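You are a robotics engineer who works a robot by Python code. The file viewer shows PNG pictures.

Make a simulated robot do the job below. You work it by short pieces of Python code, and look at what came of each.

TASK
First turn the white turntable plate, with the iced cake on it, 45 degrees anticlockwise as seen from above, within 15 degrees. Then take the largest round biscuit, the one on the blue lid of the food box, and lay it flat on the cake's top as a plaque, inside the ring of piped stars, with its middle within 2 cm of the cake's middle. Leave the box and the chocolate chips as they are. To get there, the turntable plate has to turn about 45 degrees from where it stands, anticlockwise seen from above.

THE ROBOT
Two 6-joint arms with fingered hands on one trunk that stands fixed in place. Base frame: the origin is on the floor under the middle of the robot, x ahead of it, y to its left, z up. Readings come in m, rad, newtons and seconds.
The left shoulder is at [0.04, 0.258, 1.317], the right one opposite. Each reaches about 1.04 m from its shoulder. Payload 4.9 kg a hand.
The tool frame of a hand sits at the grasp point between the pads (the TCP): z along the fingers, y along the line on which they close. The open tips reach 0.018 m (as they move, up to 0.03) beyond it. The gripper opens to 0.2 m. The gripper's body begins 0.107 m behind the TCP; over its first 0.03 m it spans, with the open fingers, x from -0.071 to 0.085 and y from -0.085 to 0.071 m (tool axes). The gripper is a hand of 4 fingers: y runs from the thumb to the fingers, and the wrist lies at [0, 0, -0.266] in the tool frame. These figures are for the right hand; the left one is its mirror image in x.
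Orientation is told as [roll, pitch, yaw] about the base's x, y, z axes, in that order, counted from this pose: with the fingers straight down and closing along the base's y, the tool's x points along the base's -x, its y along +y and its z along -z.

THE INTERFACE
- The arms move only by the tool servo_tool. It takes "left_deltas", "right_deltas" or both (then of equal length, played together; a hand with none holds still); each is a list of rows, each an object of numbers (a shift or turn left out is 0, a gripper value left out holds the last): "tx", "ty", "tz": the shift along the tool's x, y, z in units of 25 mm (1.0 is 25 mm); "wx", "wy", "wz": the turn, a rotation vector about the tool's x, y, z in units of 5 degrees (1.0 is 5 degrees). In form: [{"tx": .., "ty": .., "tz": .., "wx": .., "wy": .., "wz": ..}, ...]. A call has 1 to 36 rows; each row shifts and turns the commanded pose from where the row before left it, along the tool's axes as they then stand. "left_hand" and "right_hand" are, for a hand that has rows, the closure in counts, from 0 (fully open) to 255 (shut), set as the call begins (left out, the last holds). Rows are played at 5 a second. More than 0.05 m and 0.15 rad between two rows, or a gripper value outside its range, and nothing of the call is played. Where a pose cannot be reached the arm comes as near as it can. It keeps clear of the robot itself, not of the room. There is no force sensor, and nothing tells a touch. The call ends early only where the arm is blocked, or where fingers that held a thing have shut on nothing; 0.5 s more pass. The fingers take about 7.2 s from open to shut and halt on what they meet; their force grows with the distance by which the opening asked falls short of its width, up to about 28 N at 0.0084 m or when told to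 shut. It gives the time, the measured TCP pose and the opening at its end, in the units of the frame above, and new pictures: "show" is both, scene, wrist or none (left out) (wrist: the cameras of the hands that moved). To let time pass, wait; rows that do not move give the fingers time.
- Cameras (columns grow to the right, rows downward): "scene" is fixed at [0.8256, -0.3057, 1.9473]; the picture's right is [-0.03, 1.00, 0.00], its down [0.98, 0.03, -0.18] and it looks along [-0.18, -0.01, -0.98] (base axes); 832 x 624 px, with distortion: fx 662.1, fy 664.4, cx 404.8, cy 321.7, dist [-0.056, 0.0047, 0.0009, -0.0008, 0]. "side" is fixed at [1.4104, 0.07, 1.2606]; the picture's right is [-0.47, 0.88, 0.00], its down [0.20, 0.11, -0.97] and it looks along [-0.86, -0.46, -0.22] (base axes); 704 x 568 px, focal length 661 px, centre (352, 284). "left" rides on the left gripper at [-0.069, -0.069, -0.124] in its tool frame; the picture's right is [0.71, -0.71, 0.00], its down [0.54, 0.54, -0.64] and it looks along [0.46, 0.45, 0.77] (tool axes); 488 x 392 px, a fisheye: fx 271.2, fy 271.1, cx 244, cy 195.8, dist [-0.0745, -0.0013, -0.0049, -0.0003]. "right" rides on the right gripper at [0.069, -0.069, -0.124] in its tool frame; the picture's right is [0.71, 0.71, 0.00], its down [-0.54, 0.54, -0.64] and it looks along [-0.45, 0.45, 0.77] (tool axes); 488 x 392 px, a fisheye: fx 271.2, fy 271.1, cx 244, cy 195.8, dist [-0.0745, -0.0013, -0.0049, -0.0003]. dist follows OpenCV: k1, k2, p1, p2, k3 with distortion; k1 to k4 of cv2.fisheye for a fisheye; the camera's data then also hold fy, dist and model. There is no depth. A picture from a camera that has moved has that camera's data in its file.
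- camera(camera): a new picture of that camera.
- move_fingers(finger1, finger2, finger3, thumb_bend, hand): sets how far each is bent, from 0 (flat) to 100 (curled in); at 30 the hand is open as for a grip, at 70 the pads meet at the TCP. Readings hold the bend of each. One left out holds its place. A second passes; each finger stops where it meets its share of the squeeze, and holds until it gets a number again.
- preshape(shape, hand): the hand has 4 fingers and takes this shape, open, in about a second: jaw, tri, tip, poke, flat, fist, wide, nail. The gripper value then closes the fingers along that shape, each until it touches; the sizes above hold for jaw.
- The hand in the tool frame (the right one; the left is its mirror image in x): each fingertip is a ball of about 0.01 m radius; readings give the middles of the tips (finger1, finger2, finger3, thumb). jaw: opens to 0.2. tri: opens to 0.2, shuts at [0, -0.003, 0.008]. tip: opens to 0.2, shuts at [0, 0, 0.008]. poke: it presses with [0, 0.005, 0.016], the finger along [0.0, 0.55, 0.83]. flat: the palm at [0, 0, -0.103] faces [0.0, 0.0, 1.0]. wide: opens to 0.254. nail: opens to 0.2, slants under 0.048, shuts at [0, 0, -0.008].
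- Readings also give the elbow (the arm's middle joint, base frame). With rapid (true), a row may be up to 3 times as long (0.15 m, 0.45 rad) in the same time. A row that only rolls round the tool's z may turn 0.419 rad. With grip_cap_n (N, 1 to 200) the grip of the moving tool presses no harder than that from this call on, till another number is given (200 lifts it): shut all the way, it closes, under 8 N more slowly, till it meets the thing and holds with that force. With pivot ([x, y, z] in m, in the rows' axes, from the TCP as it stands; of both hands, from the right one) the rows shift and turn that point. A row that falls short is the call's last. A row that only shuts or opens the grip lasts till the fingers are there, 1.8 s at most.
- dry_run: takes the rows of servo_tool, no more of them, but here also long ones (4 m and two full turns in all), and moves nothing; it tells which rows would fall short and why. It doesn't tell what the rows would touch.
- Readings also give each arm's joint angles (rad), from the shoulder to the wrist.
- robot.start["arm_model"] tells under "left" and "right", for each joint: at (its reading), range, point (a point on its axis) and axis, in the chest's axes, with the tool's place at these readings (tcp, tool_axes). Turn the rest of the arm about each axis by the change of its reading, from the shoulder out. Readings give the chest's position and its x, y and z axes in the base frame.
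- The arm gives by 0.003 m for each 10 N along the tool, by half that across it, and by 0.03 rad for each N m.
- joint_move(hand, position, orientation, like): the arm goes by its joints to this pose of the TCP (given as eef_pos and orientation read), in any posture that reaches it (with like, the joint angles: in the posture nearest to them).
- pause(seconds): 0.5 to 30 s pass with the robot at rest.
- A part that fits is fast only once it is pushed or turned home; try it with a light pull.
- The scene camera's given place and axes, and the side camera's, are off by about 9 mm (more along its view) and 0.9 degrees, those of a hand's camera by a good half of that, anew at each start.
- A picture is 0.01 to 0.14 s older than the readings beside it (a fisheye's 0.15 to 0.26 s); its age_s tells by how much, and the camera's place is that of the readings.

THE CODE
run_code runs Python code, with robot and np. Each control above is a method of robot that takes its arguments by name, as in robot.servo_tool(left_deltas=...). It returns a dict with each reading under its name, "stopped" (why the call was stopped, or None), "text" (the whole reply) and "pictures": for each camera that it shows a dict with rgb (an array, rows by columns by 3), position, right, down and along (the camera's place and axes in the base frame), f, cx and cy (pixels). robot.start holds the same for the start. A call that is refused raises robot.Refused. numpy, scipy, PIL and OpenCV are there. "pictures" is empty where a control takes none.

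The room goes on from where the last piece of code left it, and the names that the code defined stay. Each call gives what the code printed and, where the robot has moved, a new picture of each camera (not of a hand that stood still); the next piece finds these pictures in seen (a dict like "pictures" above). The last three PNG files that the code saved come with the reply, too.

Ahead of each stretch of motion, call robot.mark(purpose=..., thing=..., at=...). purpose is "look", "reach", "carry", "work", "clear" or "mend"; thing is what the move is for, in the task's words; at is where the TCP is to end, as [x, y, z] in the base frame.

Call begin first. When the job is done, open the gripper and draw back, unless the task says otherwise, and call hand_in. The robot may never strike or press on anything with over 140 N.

Request:
begin()

```text
The code runs in /workdir/runs/start0.
clock: 0.0
left_eef_pos: [0.738, 0.0144, 1.1717]
left_orientation: [-0.001, -0.001, -0.368]
left_gripper_width: 0.2
left_shape: jaw
left_bend: [30.0, 30.0, 30.0, 30.0]
left_fingertips: [[-0.1105, 0.0005, 0.0085], [-0.0003, 0.1092, 0.008], [0.1105, -0.0002, 0.0075], [-0.0003, -0.11, 0.0073]]
left_joint angles: [1.37, -0.353, 0.0, 0.679, 1.216, -2.861, 2.806]
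left_elbow: [0.3873, 0.1302, 1.2808]
right_eef_pos: [0.4452, -0.5072, 1.2641]
right_orientation: [0.001, 0.002, -0.369]
right_gripper_width: 0.2
right_shape: jaw
right_bend: [30.0, 30.0, 30.0, 30.0]
right_fingertips: [[0.1089, -0.0005, 0.008], [-0.0007, 0.1086, 0.0081], [-0.1096, -0.0005, 0.0083], [-0.0002, -0.11, 0.0088]]
right_joint angles: [0.103, 2.166, 0.0, 1.834, -1.553, 1.847, 1.573]
right_elbow: [0.05, -0.5668, 1.5287]
chest position: [-0.0007, 0.0008, 1.3165]
chest axes: [[1.0, 0.0, 0.0], [0.0, 1.0, 0.0], [0.0, 0.0, 1.0]]
at 0 s; pictures: scene, right, left, side
```

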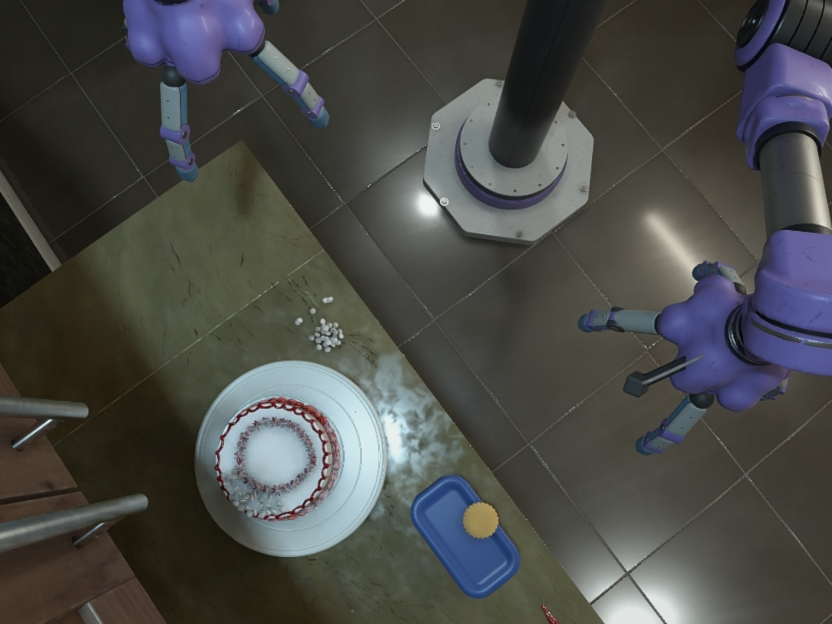

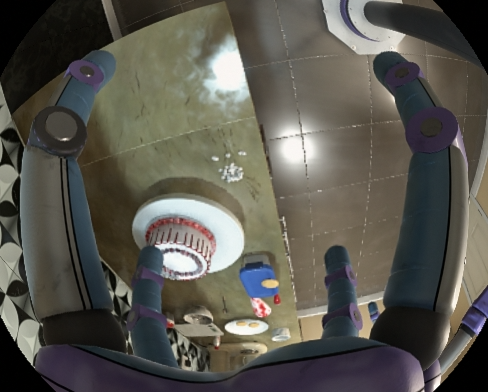

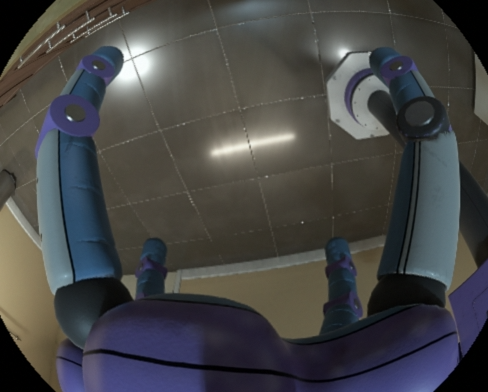

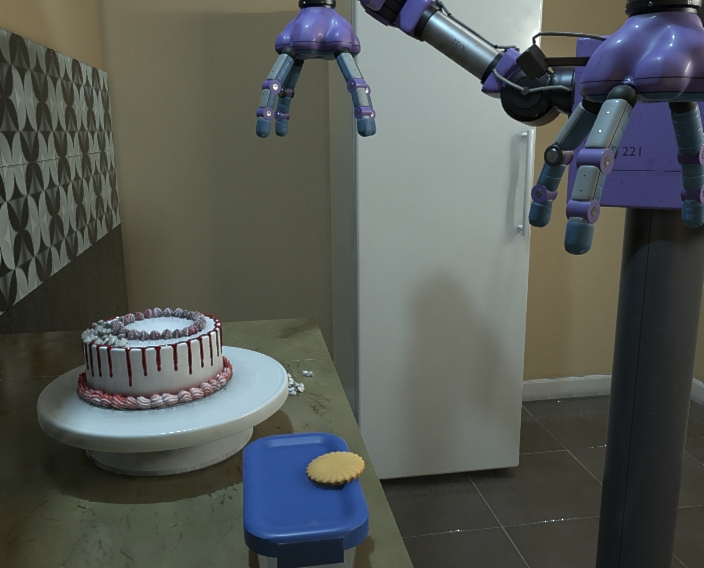

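```python
import json, cv2
from PIL import Image
s=robot.start
print(s.keys())
print(s['arm_model'])
for k,v in s['pictures'].items():
    print(k,{a:(b if a!='rgb' else b.shape) for a,b in v.items()})
P0=s['pictures']
def crop(img,x0,y0,x1,y1,sc,name):
    im=Image.fromarray(img).crop((x0,y0,x1,y1)).resize(((x1-x0)*sc,(y1-y0)*sc),Image.BICUBIC)
    im.save(name)
crop(P0['scene']['rgb'],180,340,400,570,5,'a.png')
crop(P0['scene']['rgb'],390,450,590,624,5,'b.png')
crop(P0['side']['rgb'],20,290,400,568,3,'c.png')
```

```text
dict_keys(['stopped', 'text', 'clock', 'left_eef_pos', 'left_orientation', 'left_gripper_width', 'left_shape', 'left_bend', 'left_fingertips', 'left_joint angles', 'left_elbow', 'right_eef_pos', 'right_orientation', 'right_gripper_width', 'right_shape', 'right_bend', 'right_fingertips', 'right_joint angles', 'right_elbow', 'chest position', 'chest axes', 'pictures', 'arm_model'])
{'left': {'at': [1.37043, -0.35291, 0.0, 0.67858, 1.21667, -2.86007, 2.80719], 'range': [[-1.15192, 2.96706], [-0.40143, 2.56563], [0.0, 0.0], [0.03491, 2.51327], [-2.86234, 2.86234], [-2.86234, 2.86234], [-3.00197, 3.00197]], 'point': [[0.04, 0.1816, 0.0], [0.04, 0.2581, 0.0], [0.143, 0.2194, -0.0209], [0.3897, 0.1291, -0.0376], [0.5105, 0.0877, -0.0066], [0.738, 0.0149, 0.1204], [0.738, 0.0149, 0.0654]], 'axis': [[0.0, -1.0, 0.0], [0.1991, 0.0, 0.98], [0.0, 0.0, 0.0], [-0.3388, -0.9384, 0.0688], [-0.8408, 0.2691, -0.4697], [-0.8652, 0.029, 0.5006], [0.0004, -0.0002, 1.0]], 'slides': [False, False, False, False, False, False, False], 'tcp': [0.7379, 0.015, -0.1453], 'tool_axes': [[-0.9331, 0.3597, 0.0005], [0.3597, 0.9331, 0.0], [-0.0004, 0.0002, -1.0]]}, 'right': {'at': [0.10367, 2.16595, 0.0, 1.83469, -1.55369, 1.84708, 1.57202], 'range': [[-1.15192, 2.96706], [-0.40143, 2.56563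], [0.0, 0.0], [0.03491, 2.51327], [-2.86234, 2.86234], [-2.86234, 2.86234], [-3.00197, 3.00197]], 'point': [[0.04, -0.1817, 0.0], [0.04, -0.2581, 0.0], [0.0335, -0.3508, 0.0624], [0.0509, -0.5671, 0.2115], [0.1818, -0.5658, 0.2242], [0.4456, -0.5074, 0.2119], [0.4456, -0.5074, 0.1569]], 'axis': [[0.0, -1.0, 0.0], [-0.9946, 0.0, -0.1035], [0.0, 0.0, 0.0], [-0.0857, 0.5607, 0.8236], [0.9754, 0.2159, -0.0455], [0.3105, 0.8084, -0.5001], [0.0001, 0.0001, -1.0]], 'slides': [False, False, False, False, False, False, False], 'tcp': [0.4456, -0.5074, -0.0538], 'tool_axes': [[-0.9331, 0.3597, 0.0], [0.3597, 0.9331, 0.0001], [0.0001, 0.0001, -1.0]]}}
scene {'position': array([ 0.8256, -0.3057,  1.9473]), 'right': array([-0.0289,  0.9996,  0.    ]), 'down': array([ 0.984 ,  0.0284, -0.1761]), 'along': array([-0.176 , -0.0051, -0.9844]), 'f': 662.1, 'cx': 404.8, 'cy': 321.7, 'fy': 664.4, 'dist': array([-0.056 ,  0.0047,  0.0009, -0.0008,  0.    ]), 'model': 'radial', 'age_s': 0.045, 'rgb': (624, 832, 3)}
right {'position': array([ 0.3563, -0.5473,  1.3872]), 'right': array([-0.4055,  0.9141, -0.0018]), 'down': array([0.6998, 0.3117, 0.6427]), 'along': array([ 0.5881,  0.2594, -0.7661]), 'f': 271.2, 'cx': 244.0, 'cy': 195.8, 'fy': 271.1, 'dist': array([-0.0745, -0.0013, -0.0049, -0.0003]), 'model': 'fisheye', 'age_s': 0.208, 'rgb': (392, 488, 3)}
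left {'position': array([ 0.7782, -0.0748,  1.2956]), 'right': array([-0.9144, -0.4047,  0.0012]), 'down': array([-0.3092,  0.7005,  0.6431]), 'along': array([-0.2611,  0.5877, -0.7658]), 'f': 271.2, 'cx': 244.0, 'cy': 195.8, 'fy': 271.1, 'dist': array([-0.0745, -0.0013, -0.0049, -0.0003]), 'model': 'fisheye', 'age_s': 0.19, 'rgb': (392, 488, 3)}
side {'position': array([1.4104, 0.07  , 1.2606]), 'right': array([-0.4721,  0.8816,  0.    ]), 'down': array([ 0.1982,  0.1061, -0.9744]), 'along': array([-0.859 , -0.46  , -0.2249]), 'f': 660.9, 'cx': 352.0, 'cy': 284.0, 'age_s': 0.051, 'rgb': (568, 704, 3)}
at 0 s; pictures: a.png, b.png, c.png
```

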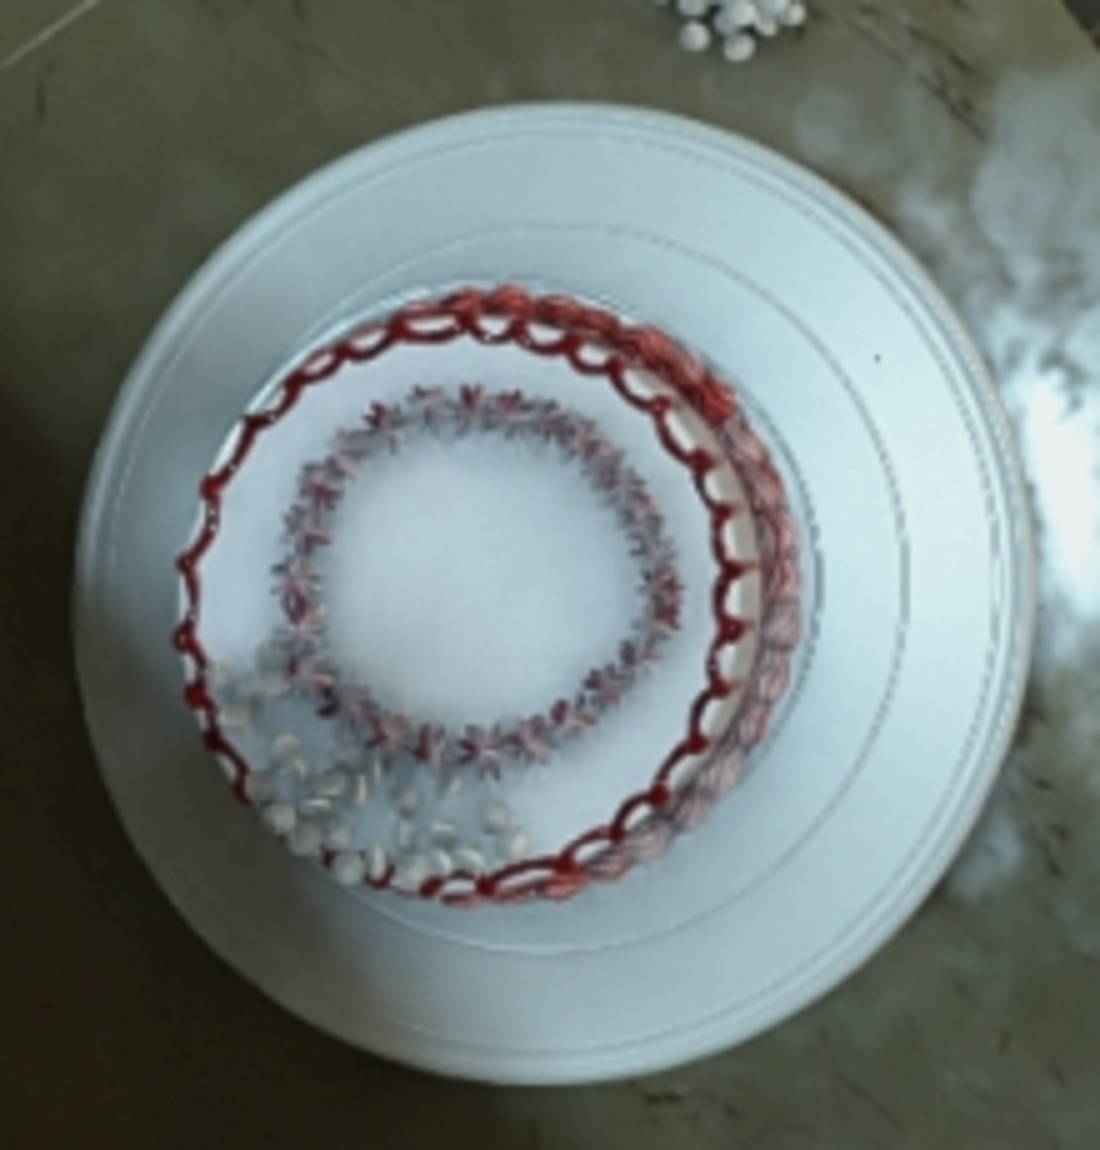

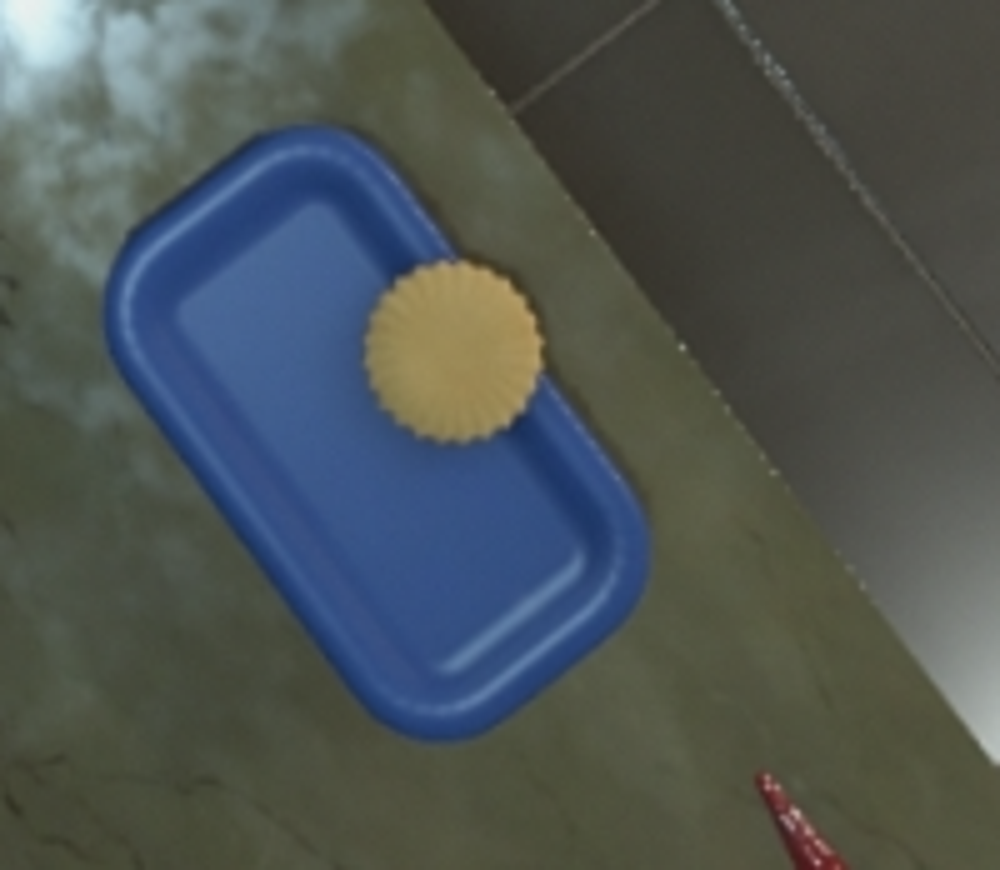

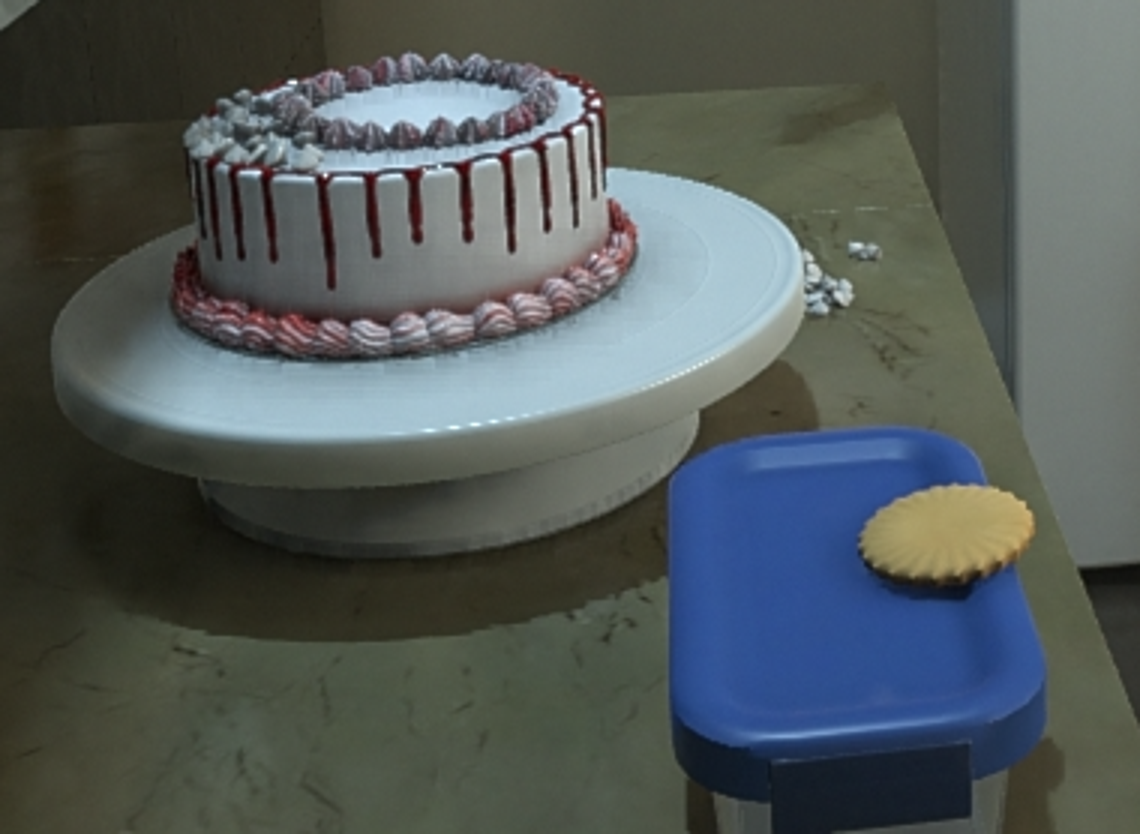

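```python
from scipy.spatial.transform import Rotation as Rot
from scipy.optimize import least_squares
def camR(c): return np.array([c['right'],c['down'],c['along']],float)
def K(c): return np.array([[c['f'],0,c['cx']],[0,c.get('fy',c['f']),c['cy']],[0,0,1.]])
def proj(c,X):
    X=np.atleast_2d(np.array(X,float))
    Y=(X-c['position'])@camR(c).T
    m=c.get('model')
    if m=='fisheye':
        r=np.hypot(Y[:,0],Y[:,1]); th=np.arctan2(r,Y[:,2]); k=c['dist']
        td=th*(1+k[0]*th**2+k[1]*th**4+k[2]*th**6+k[3]*th**8)
        x=td*Y[:,0]/r; y=td*Y[:,1]/r
    else:
        x=Y[:,0]/Y[:,2]; y=Y[:,1]/Y[:,2]
        if m=='radial':
            k1,k2,p1,p2,k3=c['dist']; r2=x*x+y*y; f=1+k1*r2+k2*r2**2+k3*r2**3
            x,y=x*f+2*p1*x*y+p2*(r2+2*x*x), y*f+p1*(r2+2*y*y)+2*p2*x*y
    return np.stack([c['f']*x+c['cx'],c.get('fy',c['f'])*y+c['cy']],1)
def ray(c,uv):
    uv=np.array(uv,float).reshape(-1,1,2); m=c.get('model')
    if m=='fisheye': p=cv2.fisheye.undistortPoints(uv,K(c),np.array(c['dist'],float))
    elif m=='radial': p=cv2.undistortPoints(uv,K(c),np.array(c['dist'],float))
    else: p=cv2.undistortPoints(uv,K(c),None)
    p=p.reshape(-1,2); d=np.c_[p,np.ones(len(p))]@camR(c)
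    return d/np.linalg.norm(d,axis=1,keepdims=True)
def onz(c,uv,z):
    d=ray(c,uv); t=(z-c['position'][2])/d[:,2]
    return c['position']+d*t[:,None]
def tri(obs):
    A=np.zeros((3,3));b=np.zeros(3)
    for c,uv in obs:
        d=ray(c,uv)[0];M=np.eye(3)-np.outer(d,d);A+=M;b+=M@c['position']
    X=np.linalg.solve(A,b)
    return X,[ (proj(c,X)[0]-uv).round(1) for c,uv in obs]
sc,sd,rc=P0['scene'],P0['side'],P0['right']
print('biscuit',tri([(sc,(390+454/5-.5,450+352/5-.5)),(sd,(20+947/3-.5,290+531/3-.5))]))
print('cake top',tri([(sc,(180+478/5-.5,340+580/5-.5)),(sd,(20+415/3-.5,290+108/3-.5))]))
print('chips',tri([(sc,(327.5,299.5)),(sd,(20+864/3-.5,290+251/3-.5)),(rc,(242,153))]))
def Rtool(o):
    return Rot.from_euler('xyz',o).as_matrix()@np.diag([-1.,1,-1])
for h in ['left','right']:
    R=Rtool(s[h+'_orientation']); T=np.array(s[h+'_fingertips'])@R.T+s[h+'_eef_pos']
    print(h,T.round(3)); print(proj(sc,T).round(1)); print(proj(sd,T).round(1)); print(proj(P0[h],T).round(1))
crop(rc['rgb'],110,130,330,370,5,'a.png')
crop(sd['rgb'],280,420,390,520,10,'b.png')
crop(sd['rgb'],230,0,704,280,3,'c.png')
```

```text
biscuit (array([ 0.93676905, -0.19697309,  0.96652411]), [array([-2.1,  1.2]), array([ 3.8, -0.2])])
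cake top (array([ 0.85397547, -0.48391112,  1.03619834]), [array([-2.5,  2.1]), array([3.8, 0.4])])
chips (array([ 0.6133484 , -0.43495369,  0.90965823]), [array([0.4, 3.5]), array([-1.2, -2.6]), array([ 1.7, -2.4])])
left [[ 0.841 -0.025  1.163]
 [ 0.778  0.116  1.164]
 [ 0.635  0.054  1.164]
 [ 0.699 -0.088  1.165]]
[[644.  460.2]
 [758.4 408.1]
 [702.1 289.5]
 [588.6 337.8]]
[[572.6 250.5]
 [764.3 252.4]
 [686.6 225.7]
 [535.9 223.9]]
[[100.3  67.6]
 [152.8 254. ]
 [337.1 254.8]
 [388.6  67.5]]
right [[ 0.343 -0.468  1.256]
 [ 0.485 -0.406  1.256]
 [ 0.547 -0.547  1.256]
 [ 0.406 -0.61   1.255]]
[[278.   16.3]
 [324.3 129. ]
 [195.1 178.5]
 [153.5  63. ]]
[[368.5 134. ]
 [363.1 134.5]
 [264.  134.8]
 [281.8 134.6]]
[[388.3  68.5]
 [335.6 255. ]
 [152.5 254. ]
 [101.7  66.9]]
at 0 s; pictures: a.png, b.png, c.png
```

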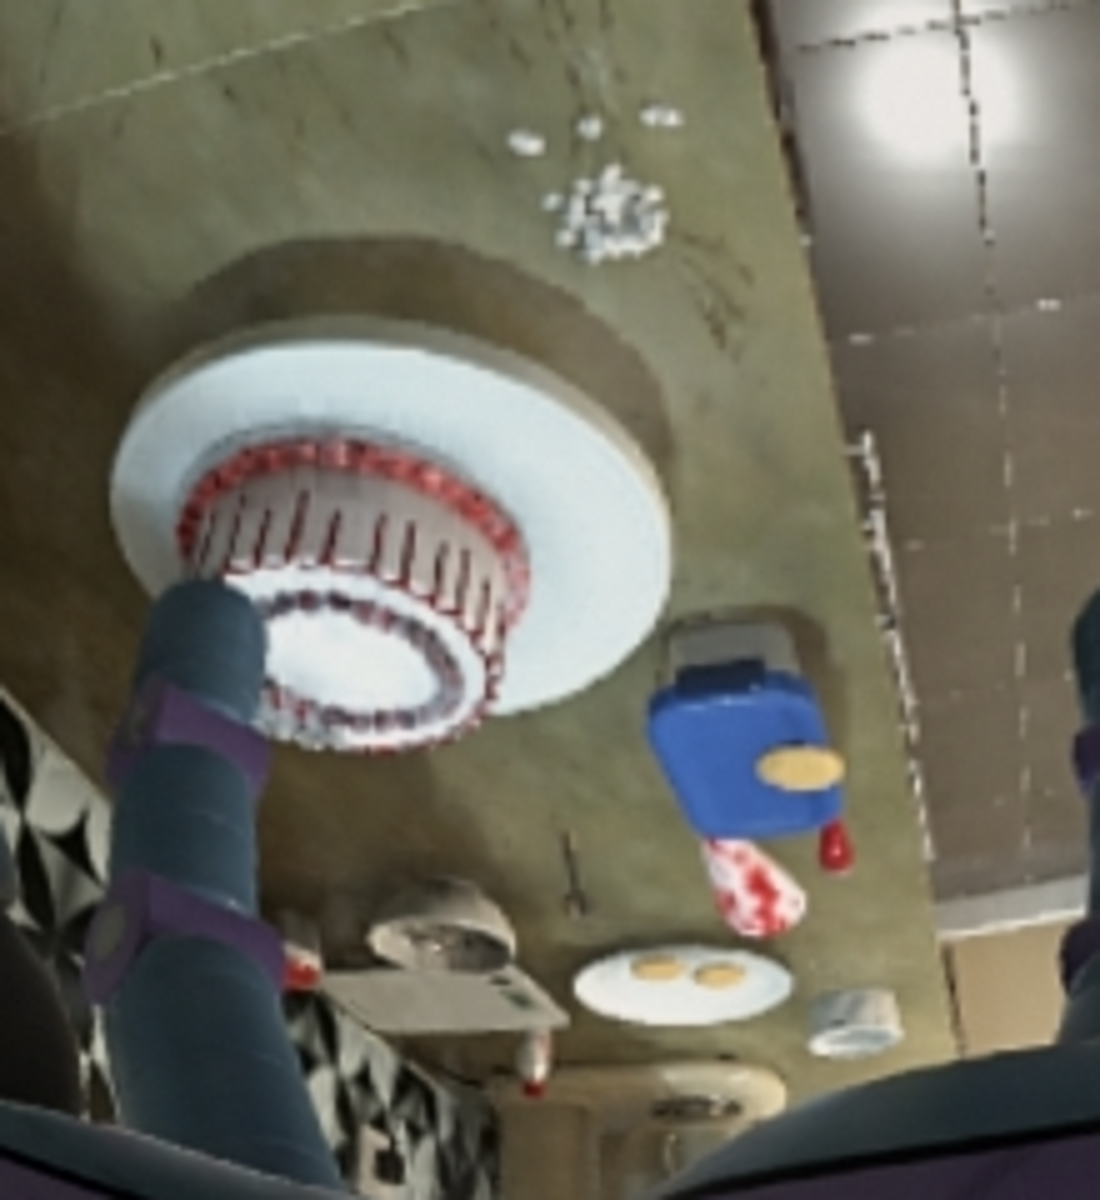

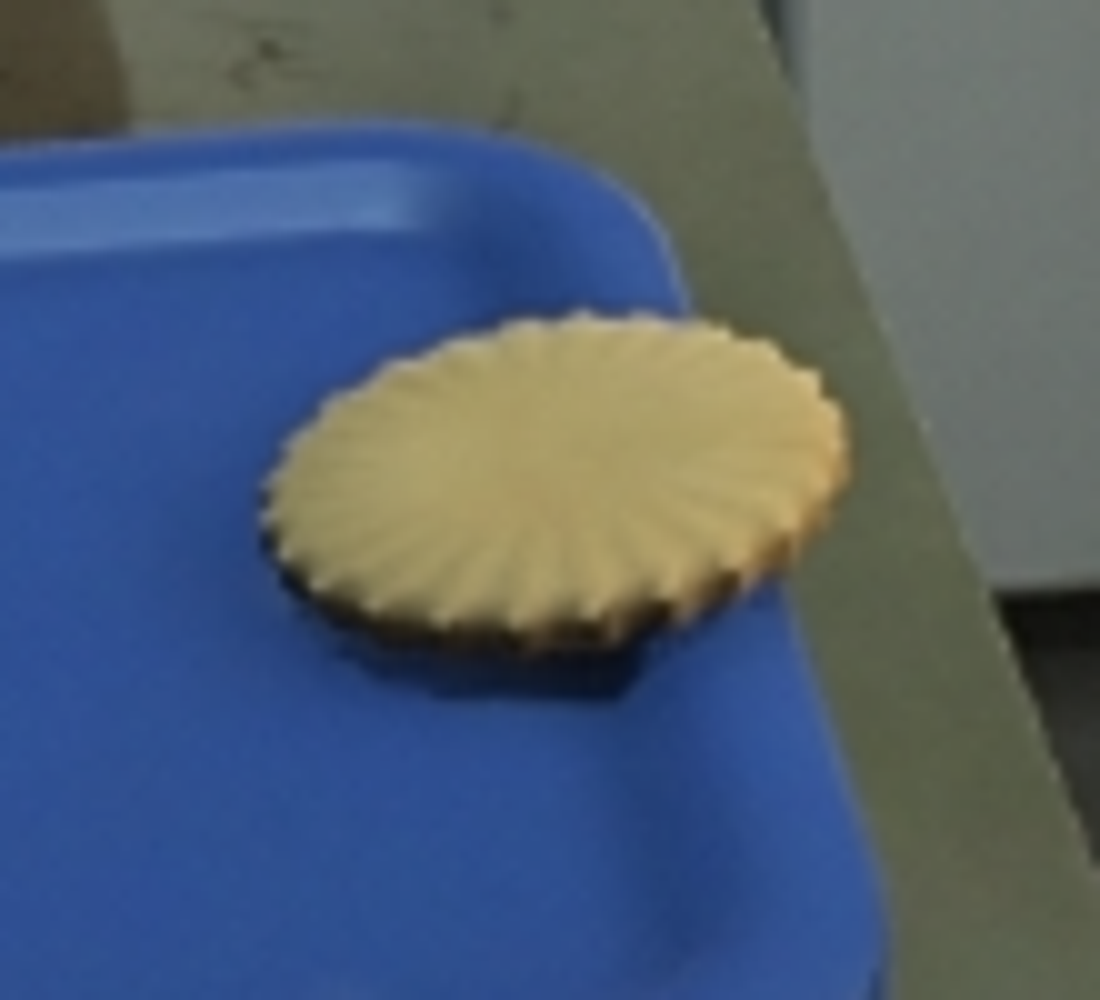

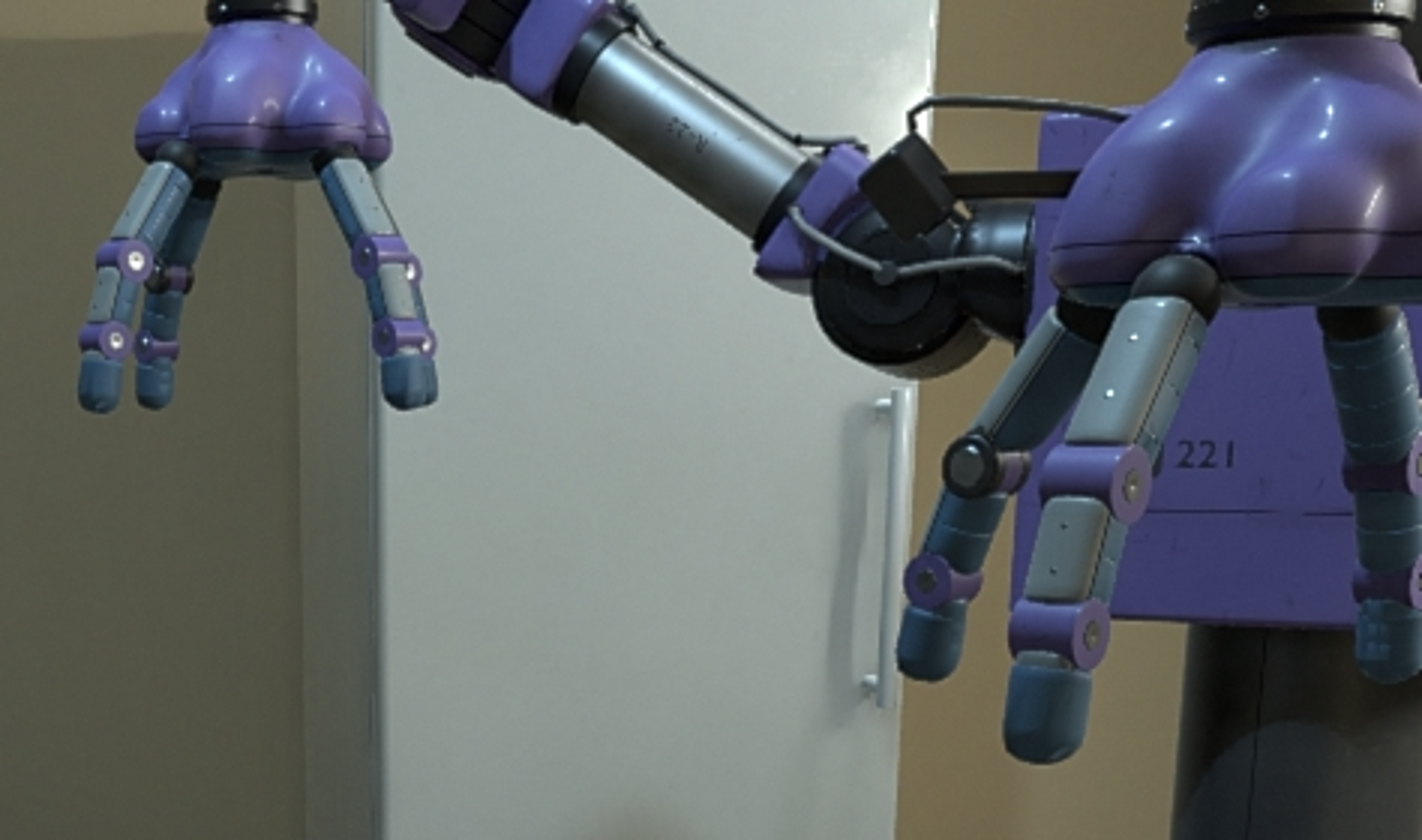

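```python
from PIL import ImageDraw
def tips(r,h):
    R=Rtool(r[h+'_orientation']); return np.array(r[h+'_fingertips'])@R.T+r[h+'_eef_pos']
def tiles(c,uvs,name,half=20,scl=10,cols=4):
    n=len(uvs); W=2*half*scl
    out=Image.new('RGB',(W*min(n,cols),W*((n+cols-1)//cols)))
    for i,(u,v) in enumerate(uvs):
        x0=int(round(u))-half;y0=int(round(v))-half
        im=Image.fromarray(np.clip((c['rgb']/255.)**0.7*255,0,255).astype(np.uint8)).crop((x0,y0,x0+2*half,y0+2*half)).resize((W,W),Image.BICUBIC)
        d=ImageDraw.Draw(im); px=(u-x0+.5)*scl;py=(v-y0+.5)*scl
        d.line([px-8,py,px+8,py],fill='red');d.line([px,py-8,px,py+8],fill='red');d.text((3,3),f'{i}: x0={x0} y0={y0}',fill='yellow')
        out.paste(im,((i%cols)*W,(i//cols)*W))
    out.save(name)
TL,TR=tips(s,'left'),tips(s,'right')
tiles(sc,proj(sc,np.r_[TL,TR]),'a.png')
tiles(sd,proj(sd,np.r_[TL,TR]),'b.png')
print(onz(sc,[(243,141),(605,624),(0,310)],0.9))
```

```text
[[ 0.3348121  -0.59538162  0.9       ]
 [ 1.09095942  0.00441432  0.9       ]
 [ 0.63772434 -0.97708767  0.9       ]]
at 0 s; pictures: a.png, b.png
```

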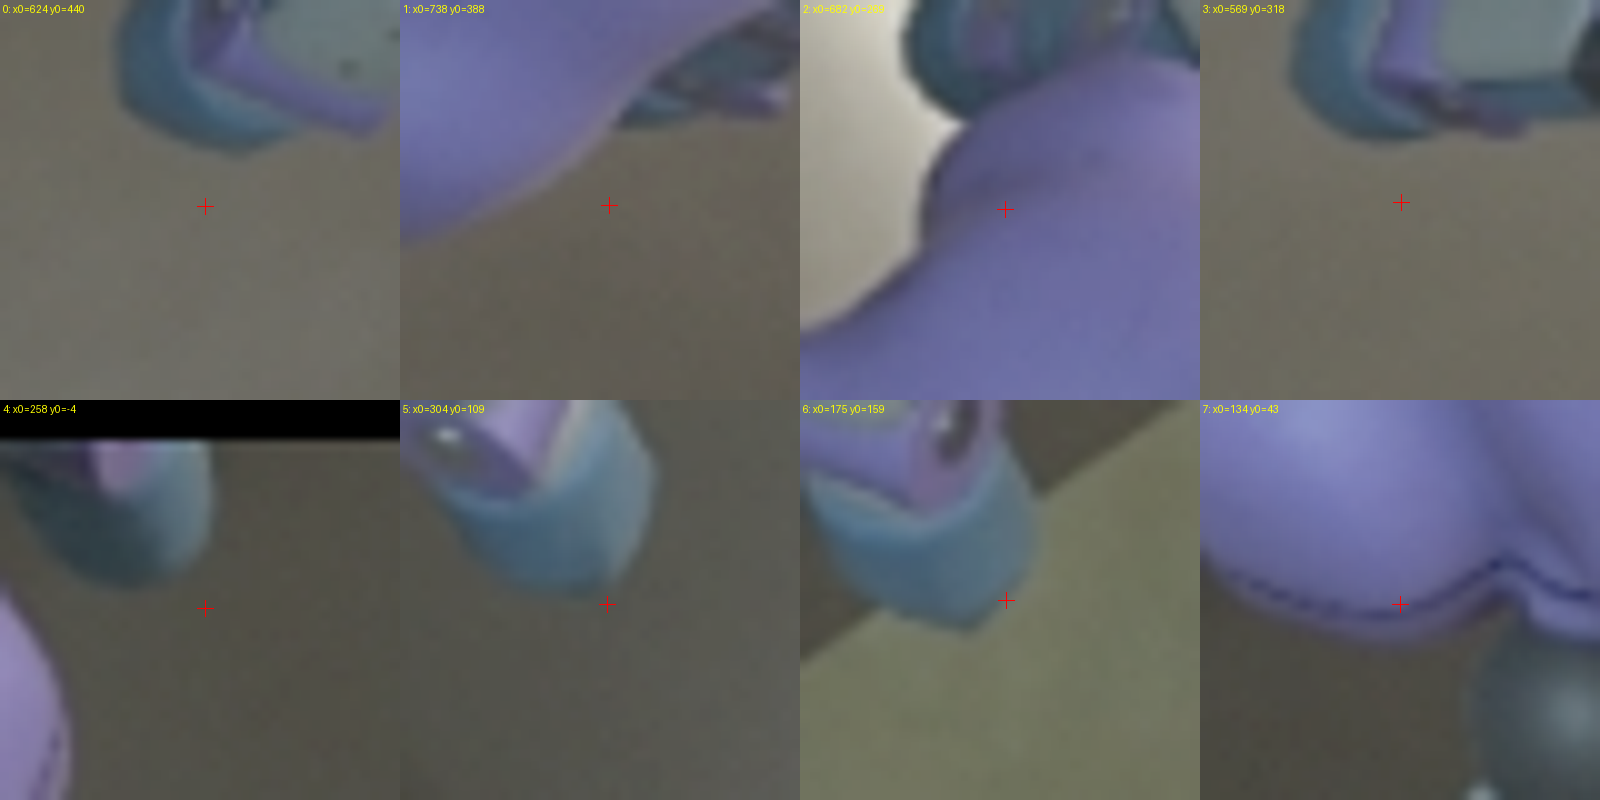

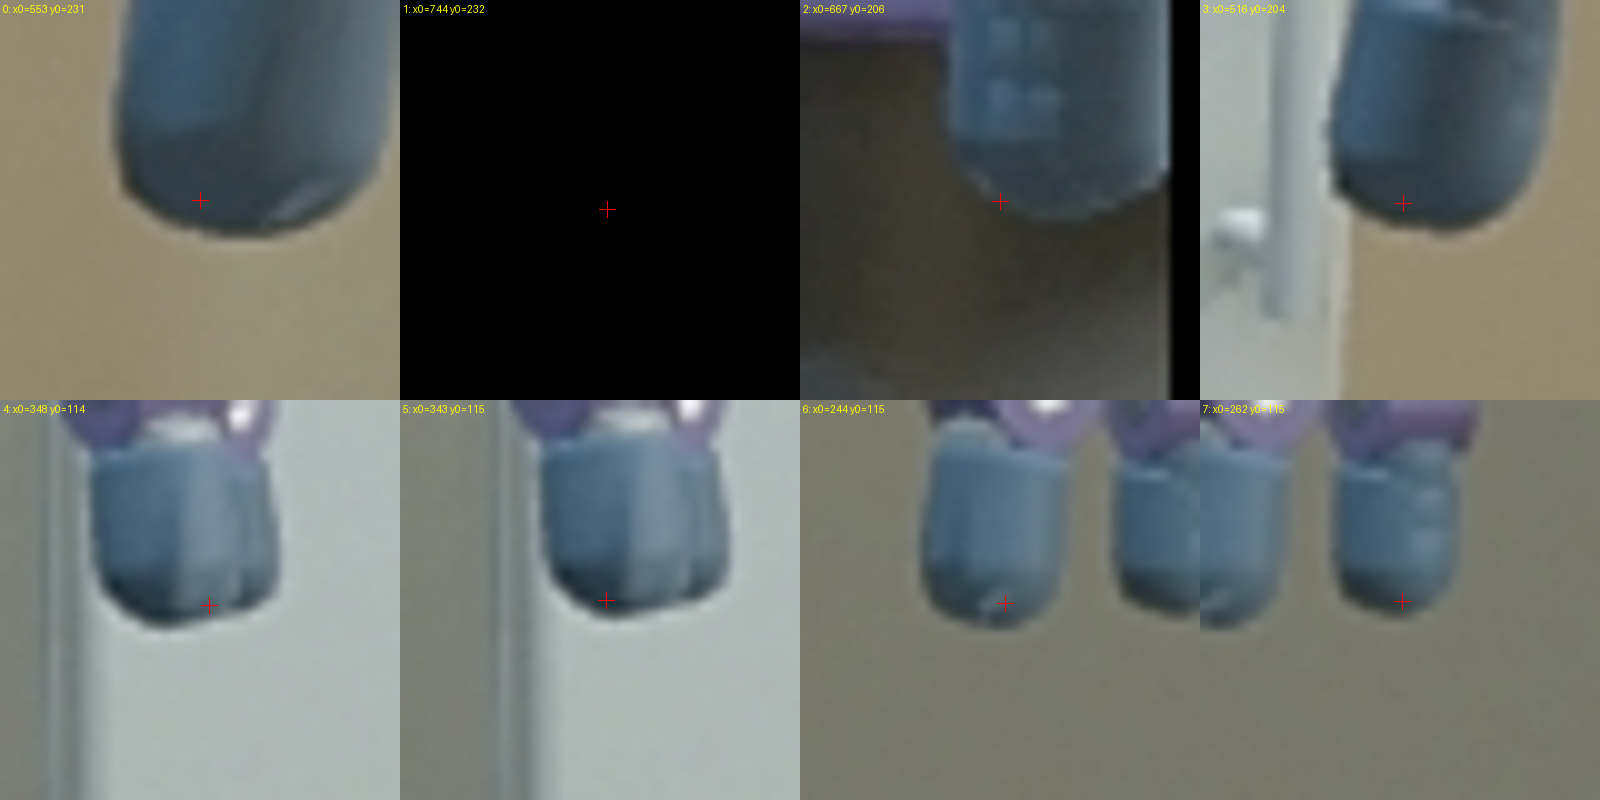

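```python
lc=P0['left']
def gam(img,g=0.7): return np.clip((img/255.)**g*255,0,255).astype(np.uint8)
crop(gam(sc['rgb']),0,0,832,624,2,'a.png')
crop(gam(rc['rgb']),0,0,488,392,3,'b.png')
crop(gam(lc['rgb']),0,0,488,392,3,'c.png')
```

```text
at 0 s; pictures: a.png, b.png, c.png
```

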